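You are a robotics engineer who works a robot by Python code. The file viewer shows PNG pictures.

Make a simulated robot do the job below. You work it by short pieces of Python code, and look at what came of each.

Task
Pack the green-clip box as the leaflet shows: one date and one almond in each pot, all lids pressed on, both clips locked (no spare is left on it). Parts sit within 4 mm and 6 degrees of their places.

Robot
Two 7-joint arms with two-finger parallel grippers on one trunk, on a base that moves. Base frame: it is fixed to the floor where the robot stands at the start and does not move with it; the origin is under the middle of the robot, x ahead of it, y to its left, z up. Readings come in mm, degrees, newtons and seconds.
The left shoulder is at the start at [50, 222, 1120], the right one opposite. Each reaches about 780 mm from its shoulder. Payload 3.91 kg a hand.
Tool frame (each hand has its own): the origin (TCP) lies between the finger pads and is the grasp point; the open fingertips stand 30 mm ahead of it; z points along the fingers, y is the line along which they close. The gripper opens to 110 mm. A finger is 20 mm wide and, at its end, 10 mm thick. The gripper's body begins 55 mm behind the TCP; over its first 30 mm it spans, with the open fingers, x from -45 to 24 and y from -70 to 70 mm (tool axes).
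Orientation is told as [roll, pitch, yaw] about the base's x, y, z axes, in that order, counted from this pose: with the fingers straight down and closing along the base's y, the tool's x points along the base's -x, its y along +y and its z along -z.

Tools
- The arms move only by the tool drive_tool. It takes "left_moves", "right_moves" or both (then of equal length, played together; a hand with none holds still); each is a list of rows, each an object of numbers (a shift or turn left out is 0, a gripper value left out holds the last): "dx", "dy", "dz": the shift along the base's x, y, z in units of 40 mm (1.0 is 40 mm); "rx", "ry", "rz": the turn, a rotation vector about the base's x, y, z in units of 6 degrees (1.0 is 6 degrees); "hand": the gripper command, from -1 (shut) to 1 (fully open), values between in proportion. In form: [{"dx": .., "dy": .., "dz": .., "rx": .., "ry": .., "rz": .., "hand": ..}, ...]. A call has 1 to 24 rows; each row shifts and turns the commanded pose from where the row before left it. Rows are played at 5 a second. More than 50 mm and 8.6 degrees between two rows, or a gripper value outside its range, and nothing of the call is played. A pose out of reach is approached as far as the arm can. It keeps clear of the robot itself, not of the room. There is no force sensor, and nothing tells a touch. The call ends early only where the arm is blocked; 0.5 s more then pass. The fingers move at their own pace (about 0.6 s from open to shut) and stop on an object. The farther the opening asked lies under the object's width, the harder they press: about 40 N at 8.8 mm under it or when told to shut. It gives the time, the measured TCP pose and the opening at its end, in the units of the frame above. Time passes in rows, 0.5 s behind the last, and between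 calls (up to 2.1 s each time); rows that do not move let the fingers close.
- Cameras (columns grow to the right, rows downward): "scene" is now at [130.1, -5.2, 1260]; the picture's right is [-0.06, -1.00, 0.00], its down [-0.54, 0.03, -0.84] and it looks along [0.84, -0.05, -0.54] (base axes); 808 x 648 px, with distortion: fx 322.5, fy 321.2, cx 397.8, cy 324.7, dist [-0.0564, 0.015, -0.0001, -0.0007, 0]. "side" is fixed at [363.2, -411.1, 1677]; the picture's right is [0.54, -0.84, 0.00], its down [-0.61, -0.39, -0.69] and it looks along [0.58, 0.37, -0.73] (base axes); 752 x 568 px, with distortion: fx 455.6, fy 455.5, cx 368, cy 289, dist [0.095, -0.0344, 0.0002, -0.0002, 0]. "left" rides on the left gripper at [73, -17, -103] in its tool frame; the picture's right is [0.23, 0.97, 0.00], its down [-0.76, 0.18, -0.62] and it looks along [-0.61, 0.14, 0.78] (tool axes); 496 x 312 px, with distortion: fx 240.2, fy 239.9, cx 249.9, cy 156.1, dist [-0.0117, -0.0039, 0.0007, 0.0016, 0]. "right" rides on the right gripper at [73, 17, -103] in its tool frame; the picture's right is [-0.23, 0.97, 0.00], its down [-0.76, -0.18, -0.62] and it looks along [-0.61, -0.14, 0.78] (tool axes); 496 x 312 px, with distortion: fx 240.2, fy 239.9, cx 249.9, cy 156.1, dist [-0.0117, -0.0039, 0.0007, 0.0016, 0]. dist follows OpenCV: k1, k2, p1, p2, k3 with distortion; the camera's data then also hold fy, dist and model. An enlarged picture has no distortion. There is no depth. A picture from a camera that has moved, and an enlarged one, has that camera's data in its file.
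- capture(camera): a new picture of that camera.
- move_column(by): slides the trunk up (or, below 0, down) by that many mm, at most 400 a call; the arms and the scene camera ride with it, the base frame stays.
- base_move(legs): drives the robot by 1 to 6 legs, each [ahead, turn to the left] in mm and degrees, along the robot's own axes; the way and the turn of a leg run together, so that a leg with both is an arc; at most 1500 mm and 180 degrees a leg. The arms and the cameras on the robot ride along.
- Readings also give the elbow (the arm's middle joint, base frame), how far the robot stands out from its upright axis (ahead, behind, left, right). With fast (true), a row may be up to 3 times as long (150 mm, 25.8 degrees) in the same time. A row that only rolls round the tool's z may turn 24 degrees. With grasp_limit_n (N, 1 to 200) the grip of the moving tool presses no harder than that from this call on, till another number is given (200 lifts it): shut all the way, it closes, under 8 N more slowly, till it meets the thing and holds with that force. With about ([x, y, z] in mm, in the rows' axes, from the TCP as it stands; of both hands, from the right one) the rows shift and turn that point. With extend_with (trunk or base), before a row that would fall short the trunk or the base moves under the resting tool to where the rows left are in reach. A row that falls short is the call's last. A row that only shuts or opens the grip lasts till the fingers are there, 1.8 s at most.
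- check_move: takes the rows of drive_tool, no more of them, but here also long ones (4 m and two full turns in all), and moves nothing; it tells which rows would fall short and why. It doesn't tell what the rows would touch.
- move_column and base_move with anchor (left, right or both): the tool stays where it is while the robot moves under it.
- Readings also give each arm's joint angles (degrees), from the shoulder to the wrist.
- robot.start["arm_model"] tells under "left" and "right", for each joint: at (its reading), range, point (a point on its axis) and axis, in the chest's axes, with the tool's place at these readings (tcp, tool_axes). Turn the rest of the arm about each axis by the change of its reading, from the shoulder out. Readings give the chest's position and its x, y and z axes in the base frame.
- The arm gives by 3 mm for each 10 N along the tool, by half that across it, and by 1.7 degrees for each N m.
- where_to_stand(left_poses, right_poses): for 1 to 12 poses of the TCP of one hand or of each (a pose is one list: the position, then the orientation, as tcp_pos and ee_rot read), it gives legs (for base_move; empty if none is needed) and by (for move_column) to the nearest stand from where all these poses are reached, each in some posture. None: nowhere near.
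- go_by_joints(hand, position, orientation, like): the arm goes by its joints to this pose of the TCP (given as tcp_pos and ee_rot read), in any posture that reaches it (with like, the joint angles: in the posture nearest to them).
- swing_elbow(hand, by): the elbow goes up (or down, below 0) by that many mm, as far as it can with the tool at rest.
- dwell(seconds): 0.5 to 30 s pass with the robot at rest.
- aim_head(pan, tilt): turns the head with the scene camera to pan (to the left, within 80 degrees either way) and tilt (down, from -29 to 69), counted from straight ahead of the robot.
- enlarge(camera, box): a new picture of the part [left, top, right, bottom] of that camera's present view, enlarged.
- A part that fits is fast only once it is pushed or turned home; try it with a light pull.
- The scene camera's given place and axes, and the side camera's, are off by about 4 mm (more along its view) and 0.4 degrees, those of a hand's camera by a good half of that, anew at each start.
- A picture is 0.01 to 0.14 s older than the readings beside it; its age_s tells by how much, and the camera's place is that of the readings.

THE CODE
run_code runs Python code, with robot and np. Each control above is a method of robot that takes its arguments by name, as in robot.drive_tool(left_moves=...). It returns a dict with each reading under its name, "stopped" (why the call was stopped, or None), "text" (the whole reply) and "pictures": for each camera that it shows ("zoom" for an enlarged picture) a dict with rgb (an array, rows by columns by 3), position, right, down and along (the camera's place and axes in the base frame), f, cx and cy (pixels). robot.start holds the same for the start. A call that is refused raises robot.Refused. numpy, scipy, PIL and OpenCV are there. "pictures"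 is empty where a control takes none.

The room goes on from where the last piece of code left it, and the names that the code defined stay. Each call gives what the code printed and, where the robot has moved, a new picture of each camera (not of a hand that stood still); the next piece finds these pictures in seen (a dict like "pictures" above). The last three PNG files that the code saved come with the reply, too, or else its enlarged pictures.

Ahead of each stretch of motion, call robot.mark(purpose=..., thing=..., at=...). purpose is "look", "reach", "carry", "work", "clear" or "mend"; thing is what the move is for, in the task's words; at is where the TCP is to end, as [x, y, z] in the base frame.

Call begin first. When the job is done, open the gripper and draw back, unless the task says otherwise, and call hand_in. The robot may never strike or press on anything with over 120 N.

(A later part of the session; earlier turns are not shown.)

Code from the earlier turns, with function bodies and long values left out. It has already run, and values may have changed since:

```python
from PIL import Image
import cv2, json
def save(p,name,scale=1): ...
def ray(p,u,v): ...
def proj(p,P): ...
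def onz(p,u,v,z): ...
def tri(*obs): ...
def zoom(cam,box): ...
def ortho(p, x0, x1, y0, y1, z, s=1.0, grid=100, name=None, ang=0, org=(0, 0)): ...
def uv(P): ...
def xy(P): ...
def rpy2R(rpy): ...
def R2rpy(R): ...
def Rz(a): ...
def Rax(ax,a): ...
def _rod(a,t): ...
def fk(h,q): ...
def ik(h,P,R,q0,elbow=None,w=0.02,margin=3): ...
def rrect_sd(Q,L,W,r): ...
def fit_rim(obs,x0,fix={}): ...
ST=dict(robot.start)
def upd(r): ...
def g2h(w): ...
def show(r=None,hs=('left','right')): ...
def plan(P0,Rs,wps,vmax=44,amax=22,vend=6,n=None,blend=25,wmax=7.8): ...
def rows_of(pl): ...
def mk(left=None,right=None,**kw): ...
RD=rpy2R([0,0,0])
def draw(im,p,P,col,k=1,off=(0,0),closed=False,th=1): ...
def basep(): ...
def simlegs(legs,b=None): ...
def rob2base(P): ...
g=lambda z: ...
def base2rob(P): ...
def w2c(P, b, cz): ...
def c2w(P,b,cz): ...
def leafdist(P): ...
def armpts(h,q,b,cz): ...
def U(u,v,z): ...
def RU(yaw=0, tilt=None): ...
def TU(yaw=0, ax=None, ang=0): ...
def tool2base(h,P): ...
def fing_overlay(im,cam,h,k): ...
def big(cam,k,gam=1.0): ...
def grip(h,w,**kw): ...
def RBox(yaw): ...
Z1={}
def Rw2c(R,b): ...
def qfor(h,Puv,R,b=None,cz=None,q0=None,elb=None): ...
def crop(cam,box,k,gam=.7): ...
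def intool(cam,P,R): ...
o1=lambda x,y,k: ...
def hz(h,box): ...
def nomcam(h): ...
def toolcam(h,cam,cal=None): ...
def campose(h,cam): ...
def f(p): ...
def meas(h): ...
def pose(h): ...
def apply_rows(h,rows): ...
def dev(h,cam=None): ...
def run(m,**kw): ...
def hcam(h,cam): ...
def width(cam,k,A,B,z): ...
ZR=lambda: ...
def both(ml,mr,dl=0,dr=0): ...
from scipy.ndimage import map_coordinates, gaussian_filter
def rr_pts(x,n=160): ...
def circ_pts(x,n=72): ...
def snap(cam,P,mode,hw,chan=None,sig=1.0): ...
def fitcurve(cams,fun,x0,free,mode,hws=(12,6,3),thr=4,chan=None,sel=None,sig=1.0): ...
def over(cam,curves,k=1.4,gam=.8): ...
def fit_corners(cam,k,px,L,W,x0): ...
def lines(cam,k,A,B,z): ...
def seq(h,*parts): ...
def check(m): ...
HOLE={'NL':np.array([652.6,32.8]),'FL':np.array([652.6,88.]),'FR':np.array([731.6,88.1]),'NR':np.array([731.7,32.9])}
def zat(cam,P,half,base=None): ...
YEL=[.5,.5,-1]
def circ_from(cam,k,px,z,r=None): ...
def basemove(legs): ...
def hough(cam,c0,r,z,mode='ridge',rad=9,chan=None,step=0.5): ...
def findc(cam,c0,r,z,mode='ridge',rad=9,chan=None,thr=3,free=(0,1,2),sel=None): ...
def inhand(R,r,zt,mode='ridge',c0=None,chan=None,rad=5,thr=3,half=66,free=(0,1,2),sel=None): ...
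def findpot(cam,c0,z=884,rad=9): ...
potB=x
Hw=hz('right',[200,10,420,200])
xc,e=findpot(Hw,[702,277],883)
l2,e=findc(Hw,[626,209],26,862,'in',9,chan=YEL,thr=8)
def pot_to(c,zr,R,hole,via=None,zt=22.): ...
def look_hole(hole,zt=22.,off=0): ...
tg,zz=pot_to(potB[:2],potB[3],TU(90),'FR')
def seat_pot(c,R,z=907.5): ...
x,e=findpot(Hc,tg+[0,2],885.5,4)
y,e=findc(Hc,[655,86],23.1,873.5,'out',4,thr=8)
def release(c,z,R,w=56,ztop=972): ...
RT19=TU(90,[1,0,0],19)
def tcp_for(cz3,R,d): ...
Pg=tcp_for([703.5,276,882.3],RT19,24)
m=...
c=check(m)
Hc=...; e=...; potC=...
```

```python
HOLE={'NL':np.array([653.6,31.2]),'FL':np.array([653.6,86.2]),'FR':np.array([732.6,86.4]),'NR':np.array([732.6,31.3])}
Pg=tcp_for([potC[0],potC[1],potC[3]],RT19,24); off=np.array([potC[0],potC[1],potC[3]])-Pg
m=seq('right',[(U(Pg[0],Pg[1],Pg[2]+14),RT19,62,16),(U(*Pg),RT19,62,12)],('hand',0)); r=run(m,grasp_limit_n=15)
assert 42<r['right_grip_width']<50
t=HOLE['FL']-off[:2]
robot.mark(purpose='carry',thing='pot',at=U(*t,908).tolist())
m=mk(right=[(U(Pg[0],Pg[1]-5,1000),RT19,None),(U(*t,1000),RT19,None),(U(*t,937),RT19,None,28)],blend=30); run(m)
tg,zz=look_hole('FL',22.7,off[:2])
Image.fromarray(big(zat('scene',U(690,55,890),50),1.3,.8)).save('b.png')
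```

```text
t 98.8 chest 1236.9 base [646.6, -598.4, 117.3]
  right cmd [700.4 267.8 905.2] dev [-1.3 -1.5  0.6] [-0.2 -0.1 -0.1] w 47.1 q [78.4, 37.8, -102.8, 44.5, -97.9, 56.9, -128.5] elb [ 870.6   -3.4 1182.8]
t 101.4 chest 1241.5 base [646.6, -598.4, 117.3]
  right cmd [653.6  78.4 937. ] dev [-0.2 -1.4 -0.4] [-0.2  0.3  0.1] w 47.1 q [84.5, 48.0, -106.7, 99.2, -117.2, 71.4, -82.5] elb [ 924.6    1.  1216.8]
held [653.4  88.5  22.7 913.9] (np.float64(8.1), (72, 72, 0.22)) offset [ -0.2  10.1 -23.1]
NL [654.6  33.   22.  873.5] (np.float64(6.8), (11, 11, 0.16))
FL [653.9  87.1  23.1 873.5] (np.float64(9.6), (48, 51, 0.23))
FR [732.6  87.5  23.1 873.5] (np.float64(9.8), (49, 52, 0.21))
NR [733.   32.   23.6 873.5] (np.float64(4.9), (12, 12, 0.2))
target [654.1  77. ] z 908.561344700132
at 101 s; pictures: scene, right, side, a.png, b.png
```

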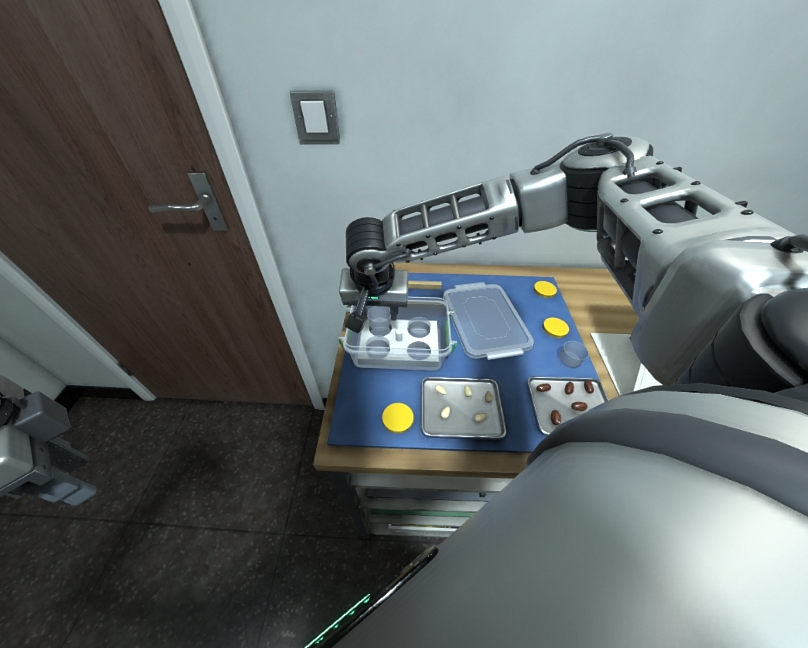

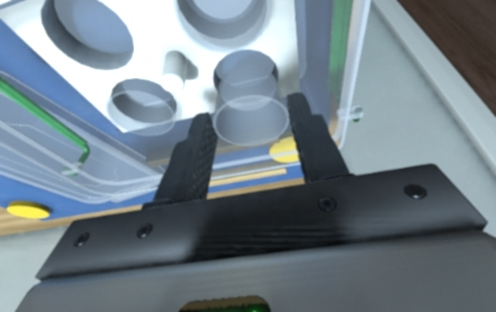

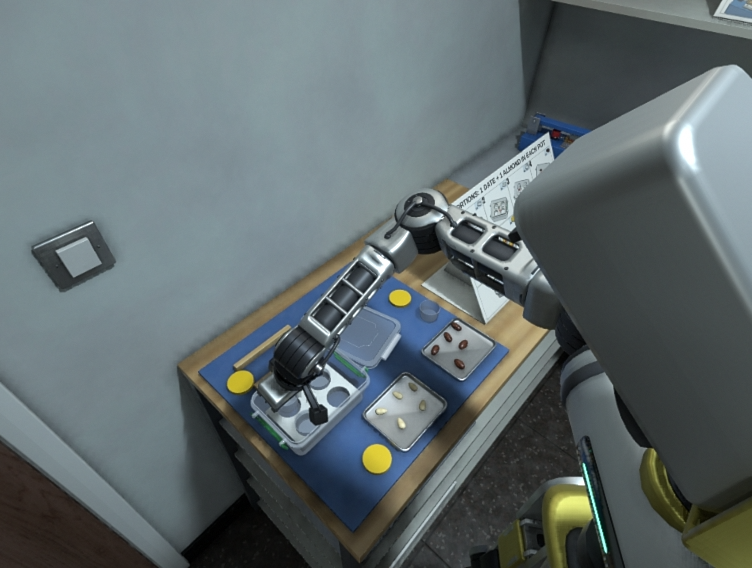

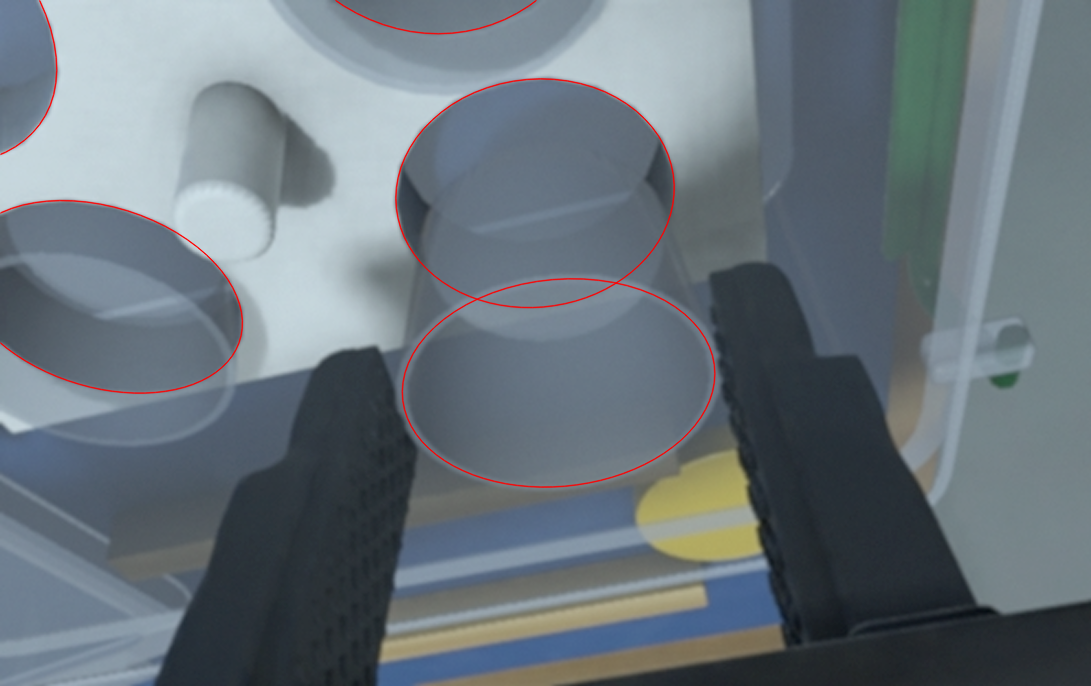

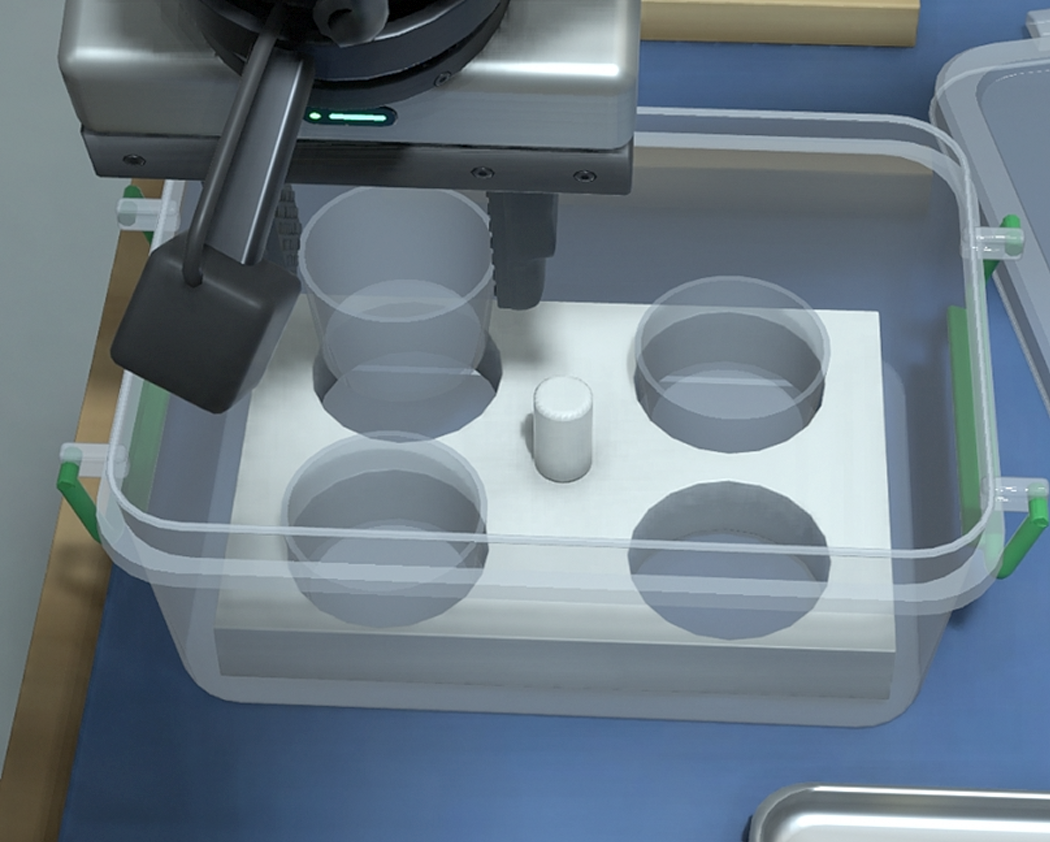

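```python
r=seat_pot(tg,RT19,908)
release(tg,908,RT19)
def TT(yaw,tilt=0): return Rz(yaw-10.5)@Rax([0,1,0],-tilt)@RD
cC=robot.capture(camera='scene')['pictures']['scene']
zD=zat('scene',U(1030,80,865),60,cC); Image.fromarray(big(zD,1.3,.8)).save('a.png')
print('potD',*findc(zD,[1050,40],23,882,'ridge',14))
print('lid3',*findc(zD,[1040,120],26.2,859,'in',14,thr=8))
zE=zat('scene',U(1045,250,865),54,cC); print('lid4',*findc(zE,[1048,250],26.2,859,'in',14,thr=8))
zF=zat('scene',U(690,60,880),54,cC); Image.fromarray(big(zF,1.3,.8)).save('b.png')
for n in HOLE: print(n,*findc(zF,HOLE[n]+[4,0],23.4,869.6,'out',8,thr=8))
print('lid1',*findc(zat('scene',U(700,-100,860),54,cC),[703,-102],26.2,859,'in',10,thr=8))
```

```text
t 103.3 chest 1241.5 base [646.6, -598.4, 117.3]
  right cmd [654.1  77.  908. ] dev [ 0.1 -1.8  1.3] [-0.2  0.2  0.1] w 47.1 q [81.2, 46.7, -107.7, 97.0, -119.8, 68.6, -81.2] elb [ 920.5    0.8 1202.4]
t 104.8 chest 1241.4 base [646.6, -598.4, 117.3]
  right cmd [654.1  77.  972. ] dev [ 2.3 -0.1  1. ] [-0.2  0.2 -0. ] w 55.7 q [87.9, 50.3, -104.3, 102.4, -114.2, 75.8, -84.1] elb [ 936.2   -2.6 1228.8]
potD [1040.4   39.9   22.9  882. ] (np.float64(10.3), (72, 72, 0.02))
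lid3 [1033.5  123.4   26.4  859. ] (np.float64(12.0), (72, 72, 0.23))
lid4 [1044.1  250.9   26.5  859. ] (np.float64(12.0), (72, 72, 0.24))
NL [657.7  33.9  23.5 869.6] (np.float64(11.8), (68, 71, 0.24))
FL [657.4  89.8  23.4 869.6] (np.float64(12.0), (72, 72, 0.25))
FR [737.   90.3  23.5 869.6] (np.float64(12.0), (71, 72, 0.21))
NR [737.3  34.5  23.4 869.6] (np.float64(12.0), (72, 72, 0.23))
lid1 [ 703.3 -102.4   26.3  859. ] (np.float64(12.0), (72, 72, 0.19))
at 105 s; pictures: scene, right, side, a.png, b.png
```

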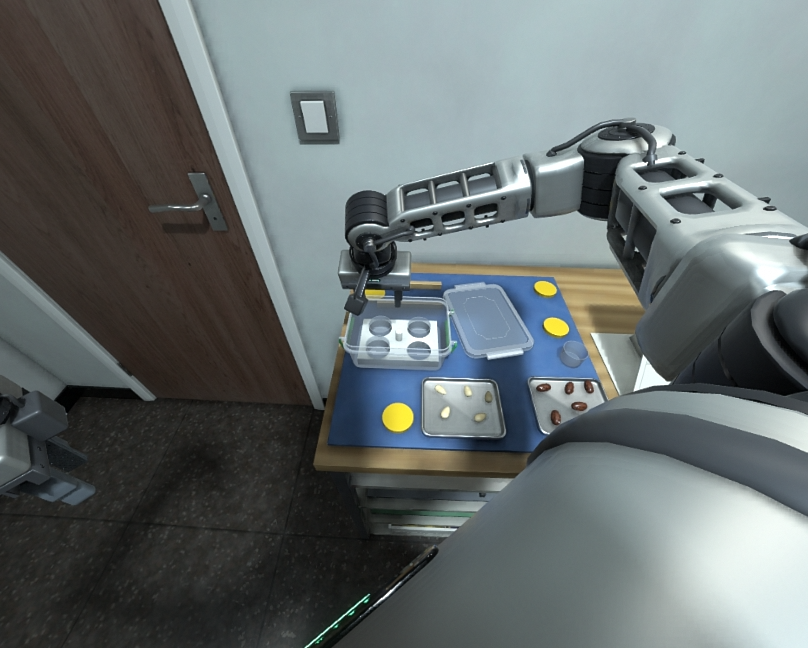

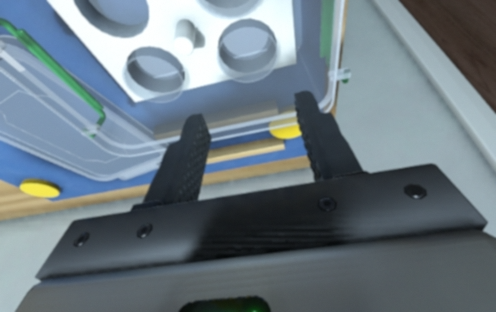

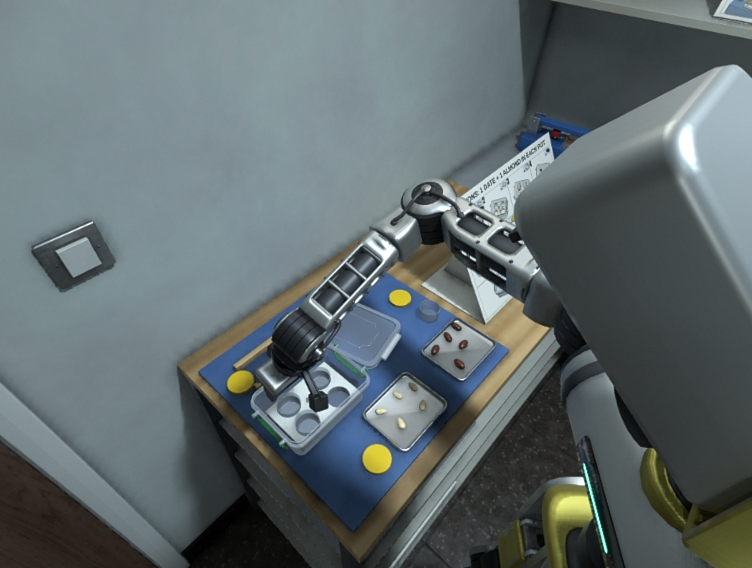

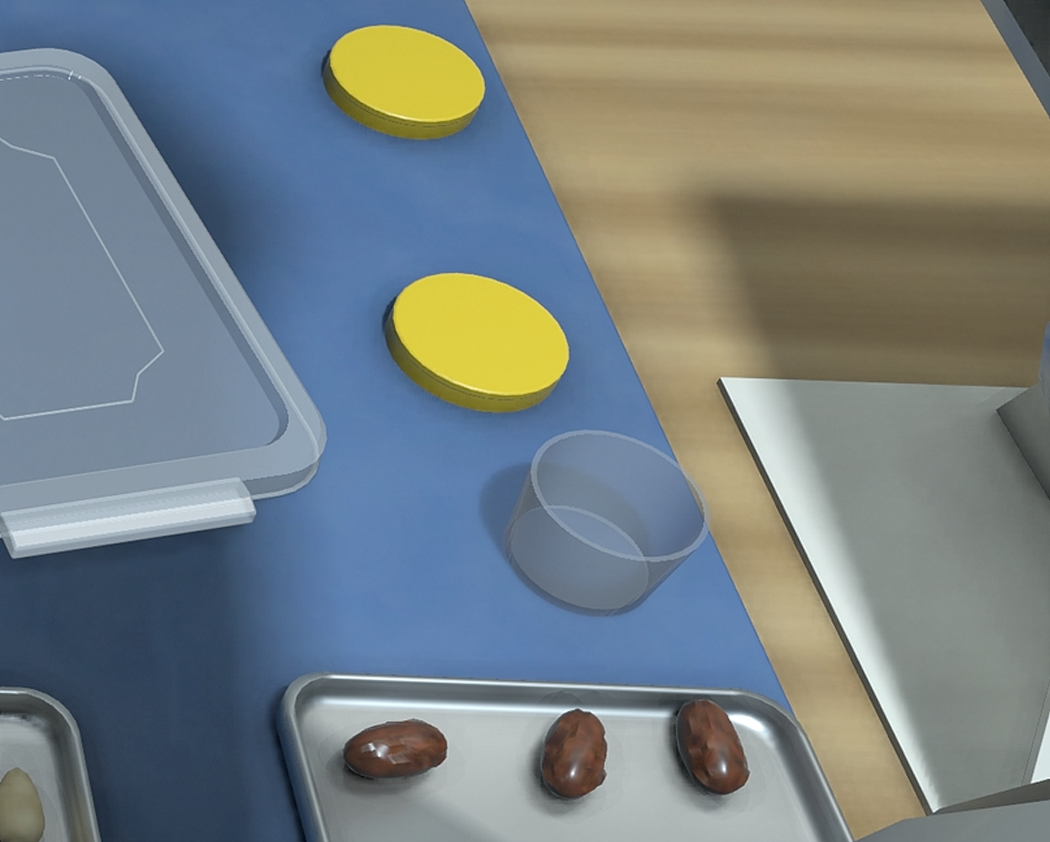

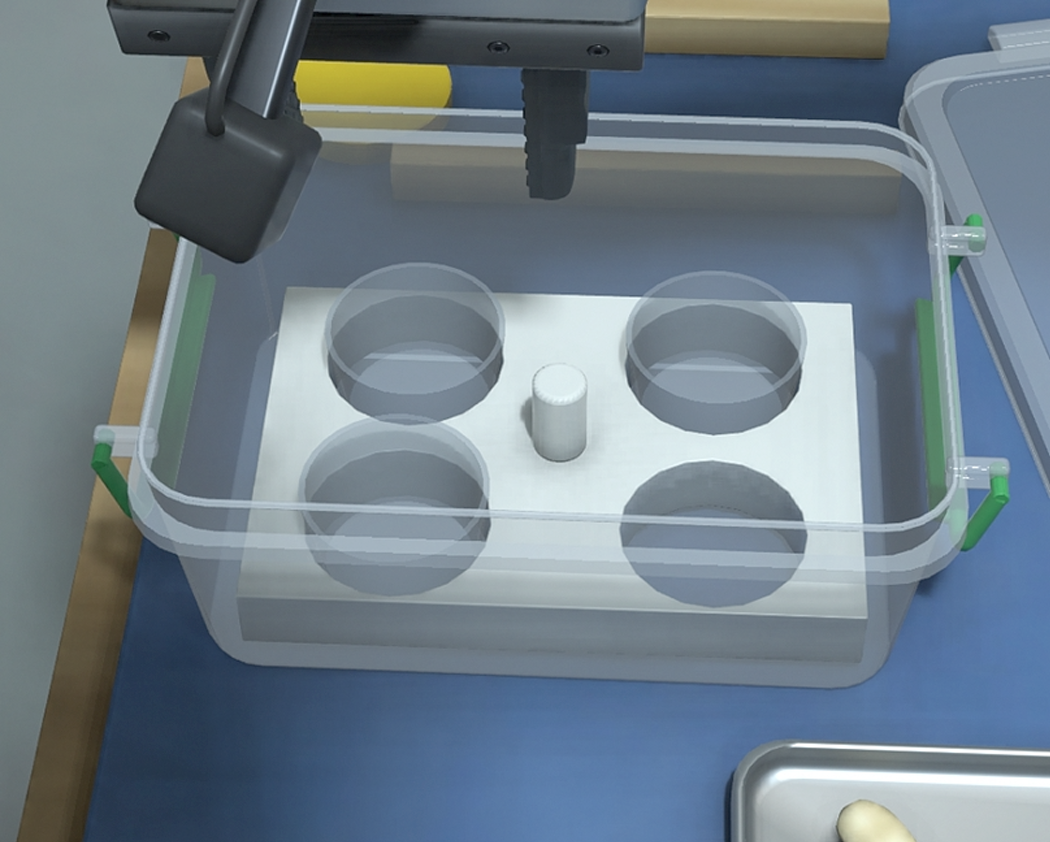

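```python
RD12=TT(0,12); Pg=tcp_for([1037,38,883],RD12,23)
robot.mark(purpose='reach',thing='pot',at=U(*Pg).tolist())
m=mk(right=[(U(950,45,975),TT(10,12),68),(U(Pg[0]-3,Pg[1],965),RD12,68),(U(Pg[0],Pg[1],Pg[2]+32),RD12,68,20)],blend=25); c=check(m)
if 'every row' in c['text']:
    r=run(m); Hc=zat('right',U(1037,38,878),62); potD,e=findpot(Hc,[1037,38],883); print(potD,e); Image.fromarray(over(Hc,[circ_pts(potD)],2)).save('a.png')
    W,A=armpts('right',np.array(ST['right_joint angles']),basep(),ST['chest position'][2]); print(leafdist(A).min())
```

```text
15 rows: every row is in reach
t 108.2 chest 1241.4 base [646.6, -598.4, 117.3]
  right cmd [1032.2   38.   937.5] dev [ 0.9 -1.6 -0.5] [-0.   0.1  0.2] w 68.0 q [84.1, 106.1, -109.5, 110.5, -106.7, 74.3, -43.5] elb [1157.6 -166.8 1241.9]
[1037.3   40.6   22.7  884.4] (np.float64(10.5), (72, 72, 0.23))
124.96963307487815
at 108 s; pictures: scene, right, side, a.png
```

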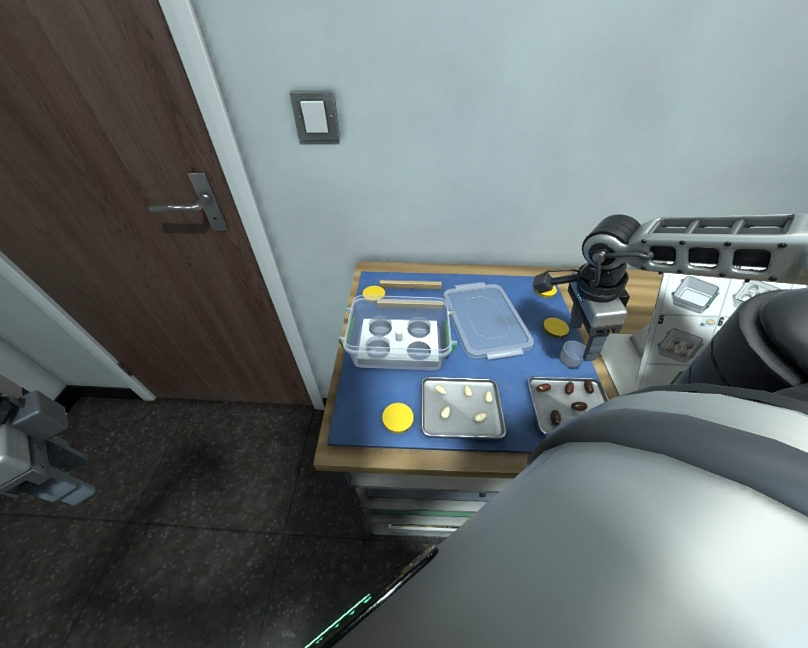

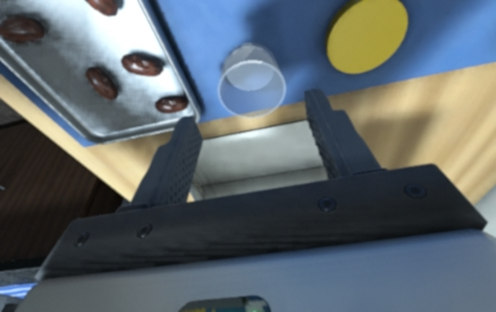

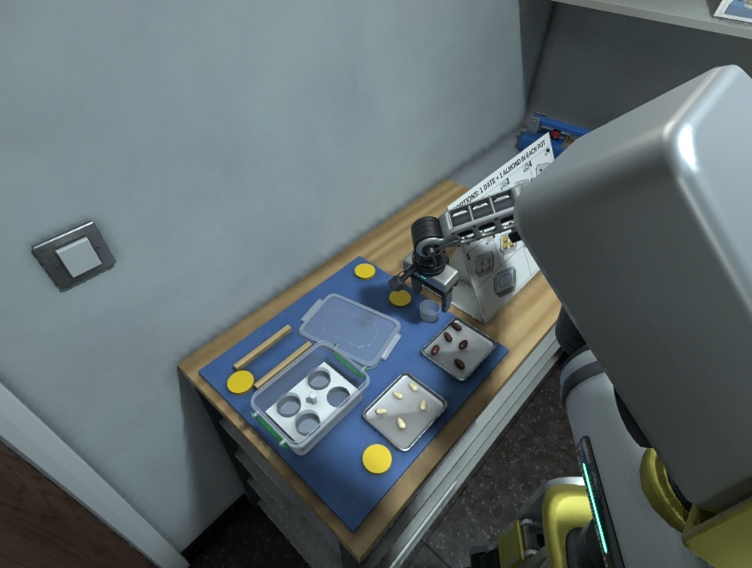

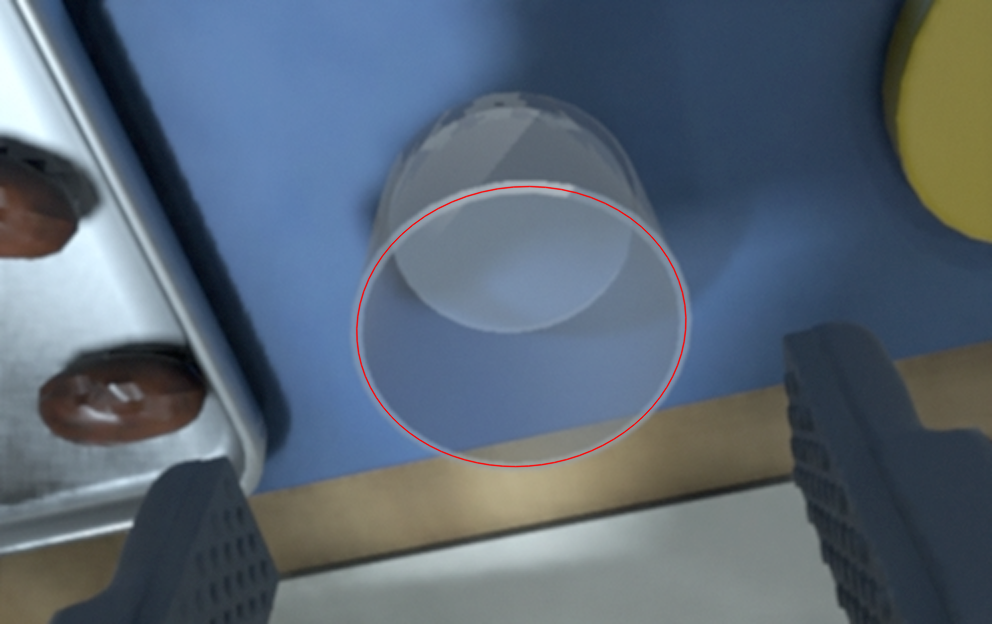

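```python
ZDH=hz('right',[0,0,230,150]); ZL3=hz('right',[290,0,450,100])
print('lid3',*findc(ZL3,[1030,122],26,862,'in',9,chan=YEL,thr=8))
Pg=tcp_for([potD[0],potD[1],potD[3]-0.5],RD12,23)
m=seq('right',[(U(Pg[0],Pg[1],Pg[2]+14),RD12,62,16),(U(*Pg),RD12,62,12)],('hand',0)); r=run(m,grasp_limit_n=15)
assert 42<r['right_grip_width']<50
R90=TT(90,12); off=23*uv(R90[:,2]); t=HOLE['NR']-off[:2]
robot.mark(purpose='carry',thing='pot',at=U(*t,908).tolist())
m=mk(right=[(U(Pg[0]-5,Pg[1],960),RD12,None),(U(920,40,992),TT(20,12),None),(U(*t,1000),R90,None),(U(*t,937),R90,None,28)],blend=30); c=check(m)
if 'every row' in c['text']:
    run(m); tg,zz=look_hole('NR',22.5,off[:2])
```

```text
lid3 [1030.7  123.1   26.   862. ] (np.float64(10.9), (61, 61, 0.21))
t 110.8 chest 1241.4 base [646.6, -598.4, 117.3]
  right cmd [1032.5   40.6  906.4] dev [-0.1  0.3 -1.5] [0.1 0.1 0.2] w 46.9 q [81.6, 102.2, -113.4, 106.6, -107.4, 67.8, -41.9] elb [1149.3 -149.7 1241.6]
17 rows: every row is in reach
t 114.6 chest 1241.8 base [646.6, -598.4, 117.3]
  right cmd [732.6  26.5 937. ] dev [-2.   1.8 -2. ] [-0.2 -0.2 -0.1] w 46.9 q [82.3, 63.6, -105.6, 115.3, -115.7, 72.4, -83.7] elb [1002.3  -19.8 1221.2]
held [732.3  32.   22.7 913.7] (np.float64(8.9), (71, 72, 0.24)) offset [ -0.3   5.5 -23.3]
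NL [655.5  29.6  23.3 873.5] (np.float64(6.0), (23, 25, 0.21))
FL [655.2  85.3  23.2 873.5] (np.float64(5.5), (24, 28, 0.22))
FR [734.7  84.3  24.3 873.5] (np.float64(5.4), (34, 40, 0.31))
NR [734.8  30.1  23.3 873.5] (np.float64(8.8), (53, 54, 0.26))
target [735.1  24.6] z 908.7753800438503
at 115 s; pictures: scene, right, side, a.png
```

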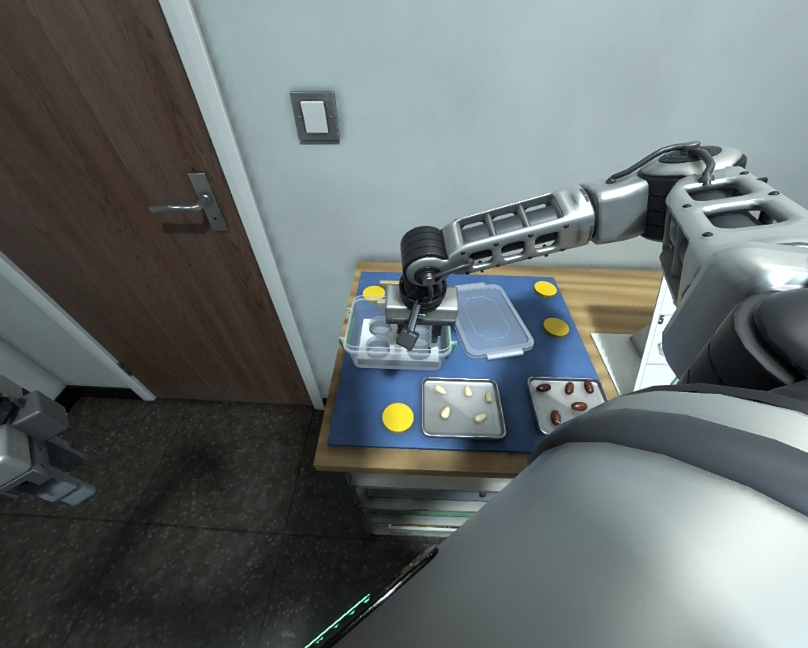

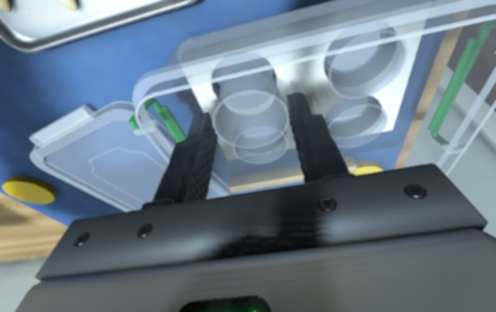

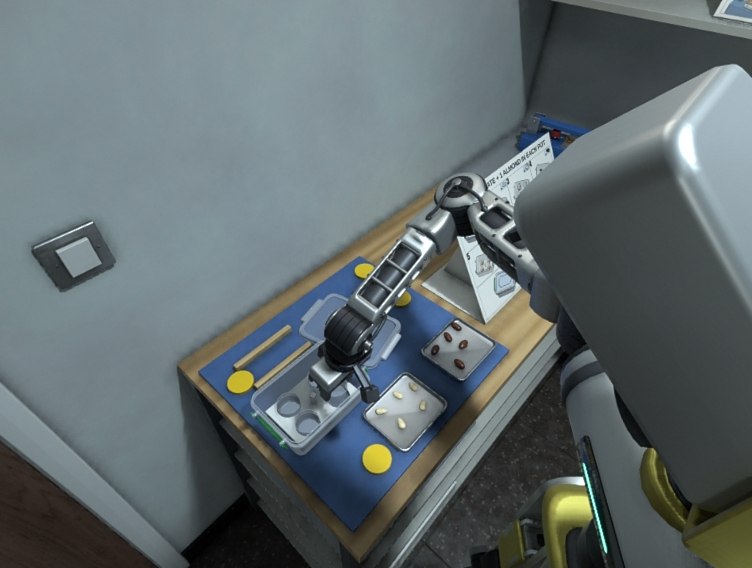

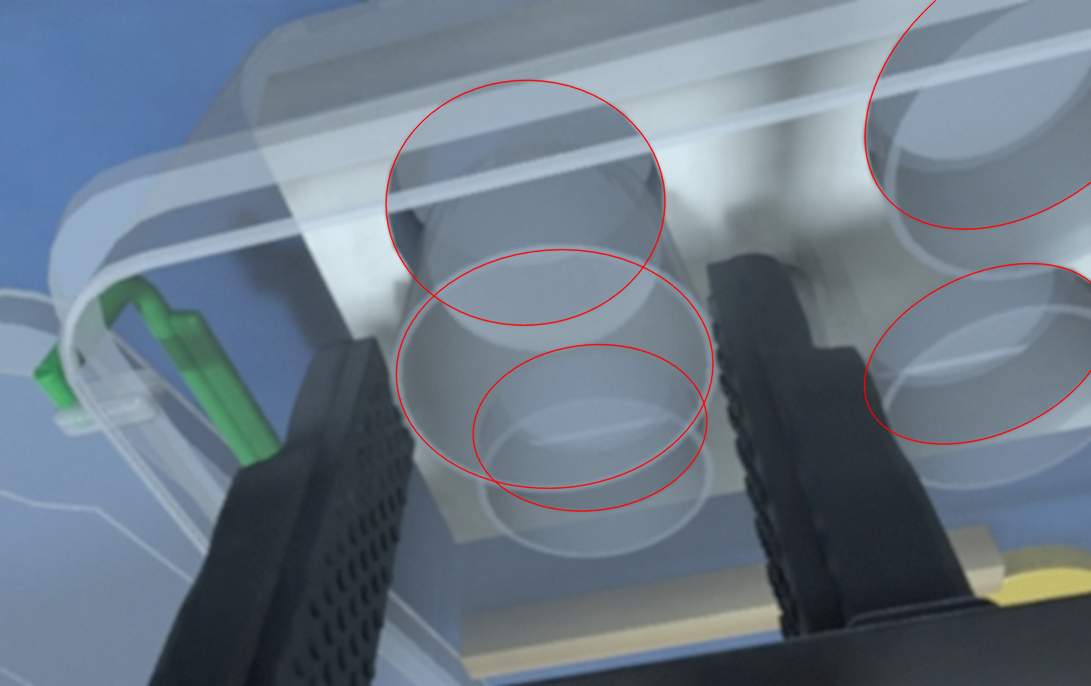

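```python
tg=np.array([735.0,24.1]); r=seat_pot(tg,R90,909.3); release(tg,909.3,R90)
cC=robot.capture(camera='scene')['pictures']['scene']
zF=zat('scene',U(690,60,880),54,cC); Image.fromarray(big(zF,1.3,.8)).save('a.png')
for n in HOLE: print(n,*findc(zF,HOLE[n]+[4,3],23.4,869.6,'out',5,thr=8),*findc(zF,HOLE[n]+[4,3],23,883,'ridge',5))
zDt=zat('scene',U(1015,-60,860),54,cC); zAl=zat('scene',U(815,-70,855),54,cC)
a=ortho(Z1['dates'],935,1095,-130,10,860,5,grid=20,ang=-10.5); b_=ortho(ZDH,935,1095,-130,10,862,5,grid=20,ang=-10.5)
Image.fromarray(np.hstack([a,b_])).save('b.png')
a=ortho(zAl,735,895,-140,0,856,5,grid=20,ang=-10.5); b_=ortho(zat('side',U(815,-70,855),60),735,895,-140,0,856,5,grid=20,ang=-10.5)
Image.fromarray(np.hstack([a,b_])).save('c.png')
```

```text
t 115.8 chest 1241.8 base [646.6, -598.4, 117.3]
  right cmd [735.   24.1 909.3] dev [-0.1 -0.5 -1.5] [-0.1 -0.2 -0.2] w 46.9 q [78.8, 62.7, -106.8, 114.0, -119.2, 69.3, -82.0] elb [ 999.6  -21.8 1209. ]
t 117.3 chest 1241.8 base [646.6, -598.4, 117.3]
  right cmd [735.   24.1 972. ] dev [-1.8 -2.1  1. ] [-0.1 -0.1 -0.1] w 55.8 q [85.5, 66.1, -102.1, 119.6, -111.9, 77.8, -84.5] elb [1012.4  -23.8 1227.3]
NL [657.7  33.8  23.5 869.6] (np.float64(11.7), (68, 71, 0.22)) [656.8  34.4  23.4 883. ] (np.float64(3.4), (42, 69, 0.69))
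FL [657.5  89.7  23.5 869.6] (np.float64(9.9), (54, 59, 0.27)) [657.9  88.9  23.  883. ] (np.float64(7.1), (62, 72, 0.23))
FR [738.   90.4  22.8 869.6] (np.float64(4.9), (23, 37, 0.52)) [737.2  89.8  23.  883. ] (np.float64(4.7), (36, 39, 0.17))
NR [737.4  34.3  23.5 869.6] (np.float64(12.0), (71, 72, 0.23)) [738.   33.1  23.  883. ] (np.float64(4.9), (47, 69, 0.29))
at 117 s; pictures: scene, right, side, a.png, b.png, c.png
```

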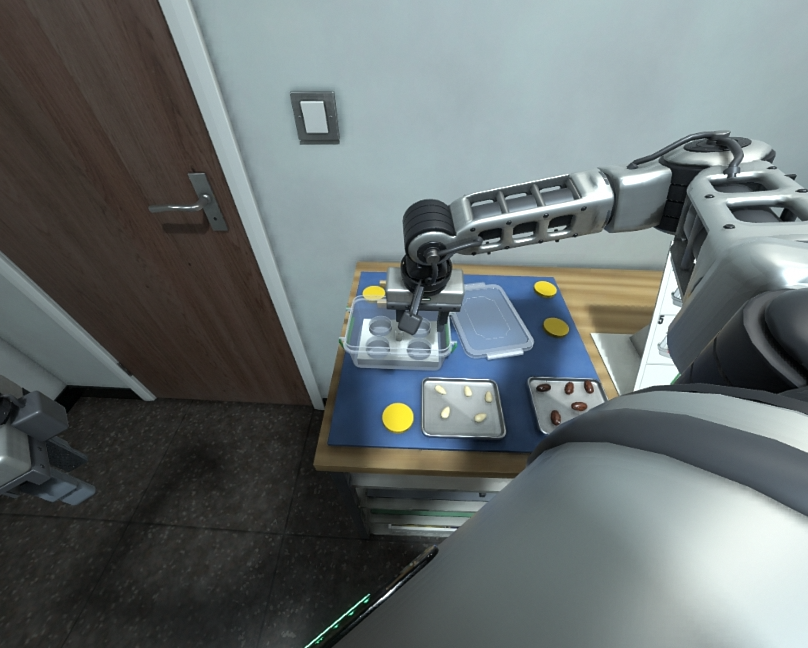

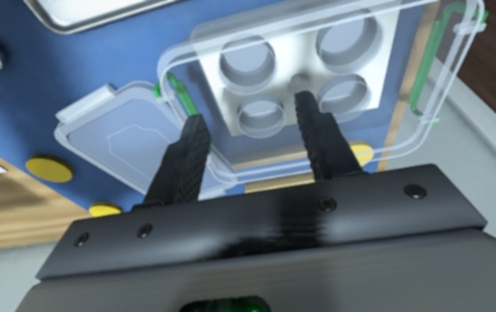

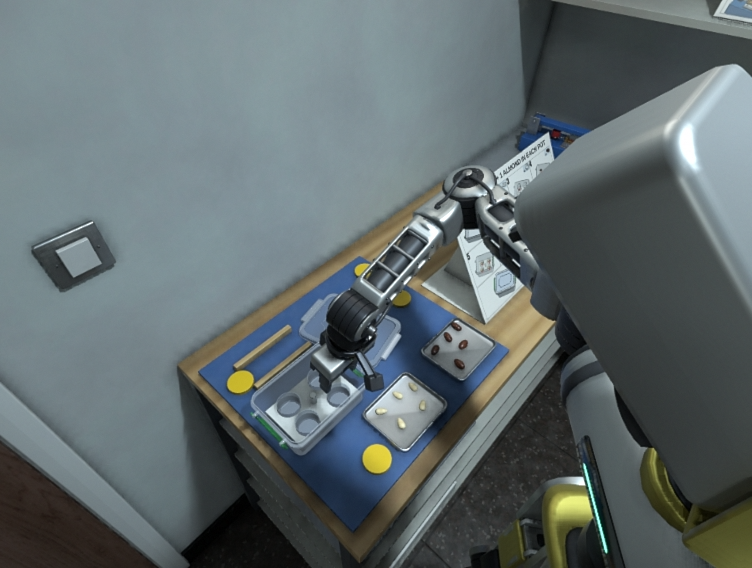

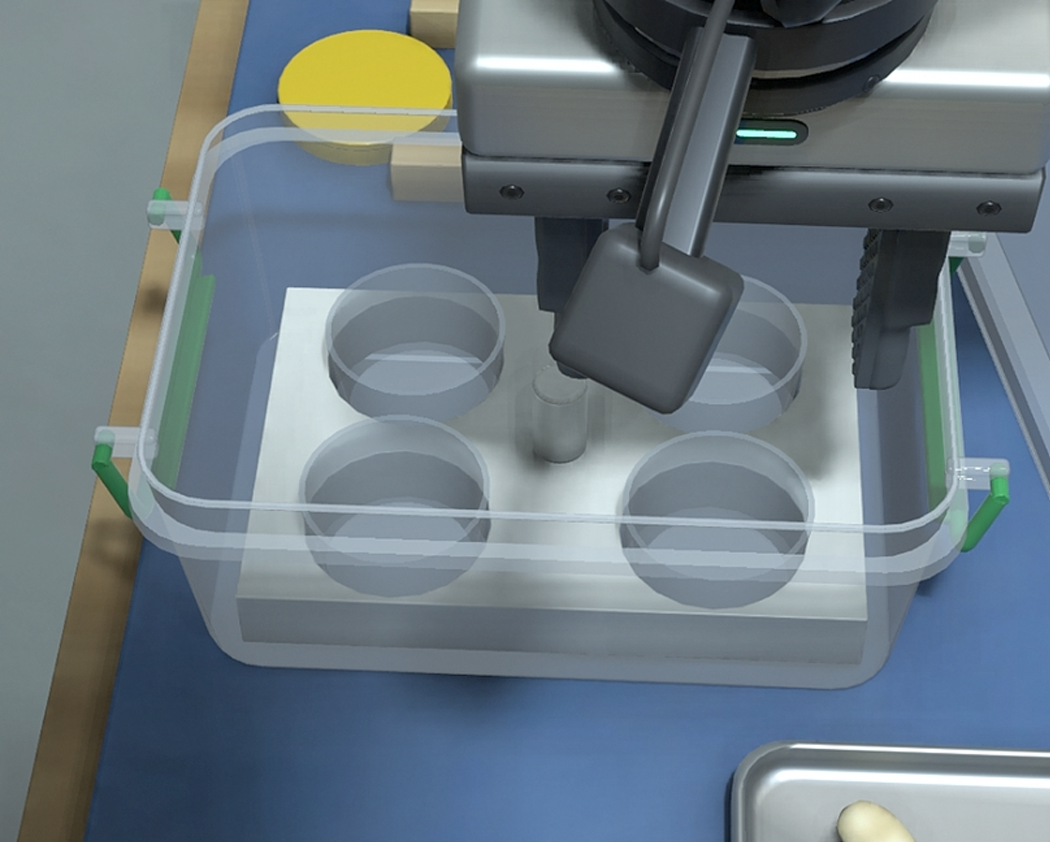

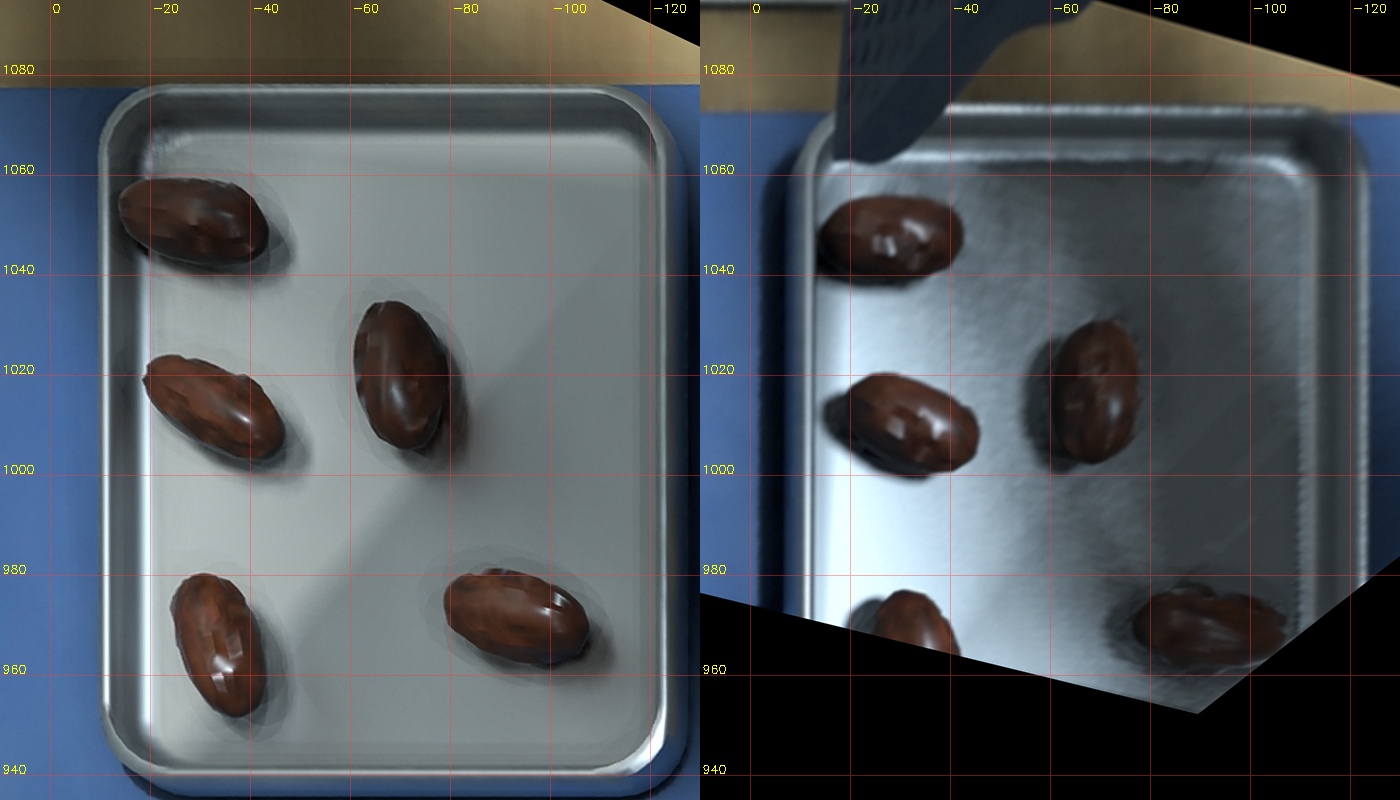

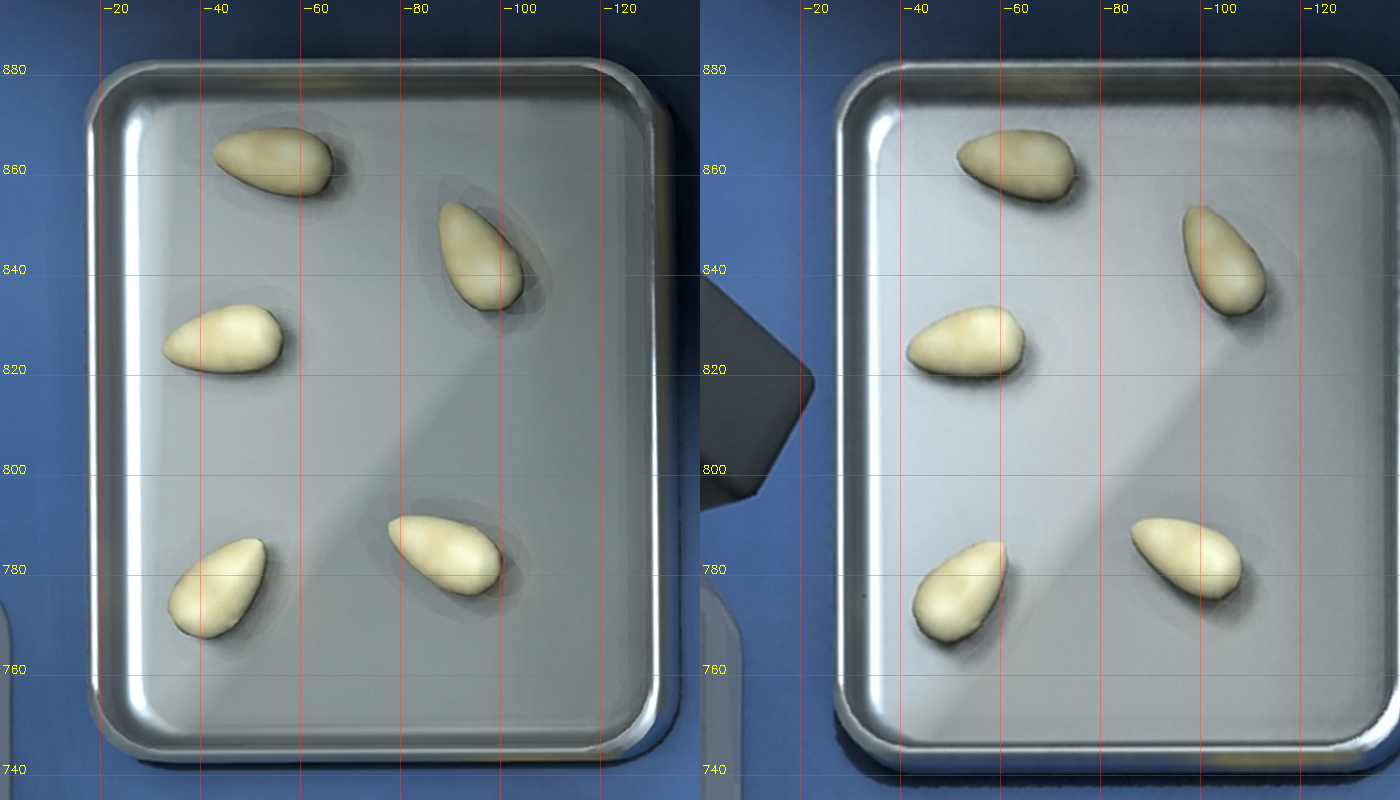

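```python
from scipy import ndimage as ndi
def blob(cam,c0,z,kind,half=24,s=6):
    im=ortho(cam,c0[0]-half,c0[0]+half,c0[1]-half,c0[1]+half,z,s,grid=0,ang=-10.5).astype(float)
    R_,G_,B_=[gaussian_filter(im[...,i],1.5) for i in range(3)]
    m=((R_-B_)/(R_+B_+10)>0.03)&(R_>G_*1.03) if kind=='date' else ((R_+G_)/2-B_)/(R_+B_+10)>0.035
    m=ndi.binary_opening(ndi.binary_fill_holes(ndi.binary_closing(m,iterations=4)),iterations=5); lab,n=ndi.label(m)
    cs=ndi.center_of_mass(m,lab,range(1,n+1)); ar=ndi.sum(m,lab,range(1,n+1))/s/s
    i=int(np.argmin([np.hypot(c[0]-half*s,c[1]-half*s)+(1e4 if a<80 else 0) for c,a in zip(cs,ar)]))
    rr,cc=np.nonzero(lab==i+1); Q=np.c_[c0[0]+half-rr/s,c0[1]+half-cc/s]; c=Q.mean(0); w,V=np.linalg.eigh(np.cov(Q.T))
    ang=np.degrees(np.arctan2(V[1,1],V[0,1]))%180
    o=np.ascontiguousarray(np.clip(255*(im/255)**.7,0,255).astype(np.uint8)); ct,_=cv2.findContours((lab==i+1).astype(np.uint8),cv2.RETR_EXTERNAL,cv2.CHAIN_APPROX_NONE); cv2.drawContours(o,ct,-1,(0,255,0),1)
    return c,ang,4*np.sqrt(w[::-1]),o
def reach_food(c,yaw,kind,w=26,zh=920,tilt=0):
    R=TT(yaw,tilt); P=uv(pose('right')[0]); robot.mark(purpose='reach',thing=kind,at=U(*c,zh-32).tolist())
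    d=np.array(c)-P[:2]; mid=P[:2]+d*min(0.9,max(0.5,1-40/np.linalg.norm(d)))
    m=mk(right=[(U(*mid,968),R,w),(U(*c,zh),R,w,24)],blend=40); ck=check(m)
    assert 'every row' in ck['text']; run(m)
    z=861.5 if kind=='date' else 858
    Hc=zat('right',U(*c,z),70); b=blob(Hc,c,z,kind); print(kind,b[:3])
    o=ortho(Hc,c[0]-45,c[0]+45,c[1]-45,c[1]+45,z,7,grid=10,ang=-10.5); o=np.clip(255*(o/255)**.7,0,255).astype(np.uint8)
    Image.fromarray(np.hstack([o,np.pad(b[3],((0,o.shape[0]-b[3].shape[0]),(0,0),(0,0)))])).save('a.png'); return b
b=reach_food((1010,-32),80,'date')
```

```text
10 rows: every row is in reach
t 119.7 chest 1241.8 base [646.6, -598.4, 117.3]
  right cmd [1010.  -32.  920.] dev [ 0.1 -2.4  0.2] [-0.2 -0.1 -0.2] w 25.9 q [82.3, 117.1, -114.5, 122.4, -104.9, 62.0, -123.7] elb [1178.8 -219.3 1248.4]
date (array([1010.4,  -34.9]), np.float64(62.69389646399482), array([28. , 14.9]))
at 120 s; pictures: scene, right, side, a.png
```

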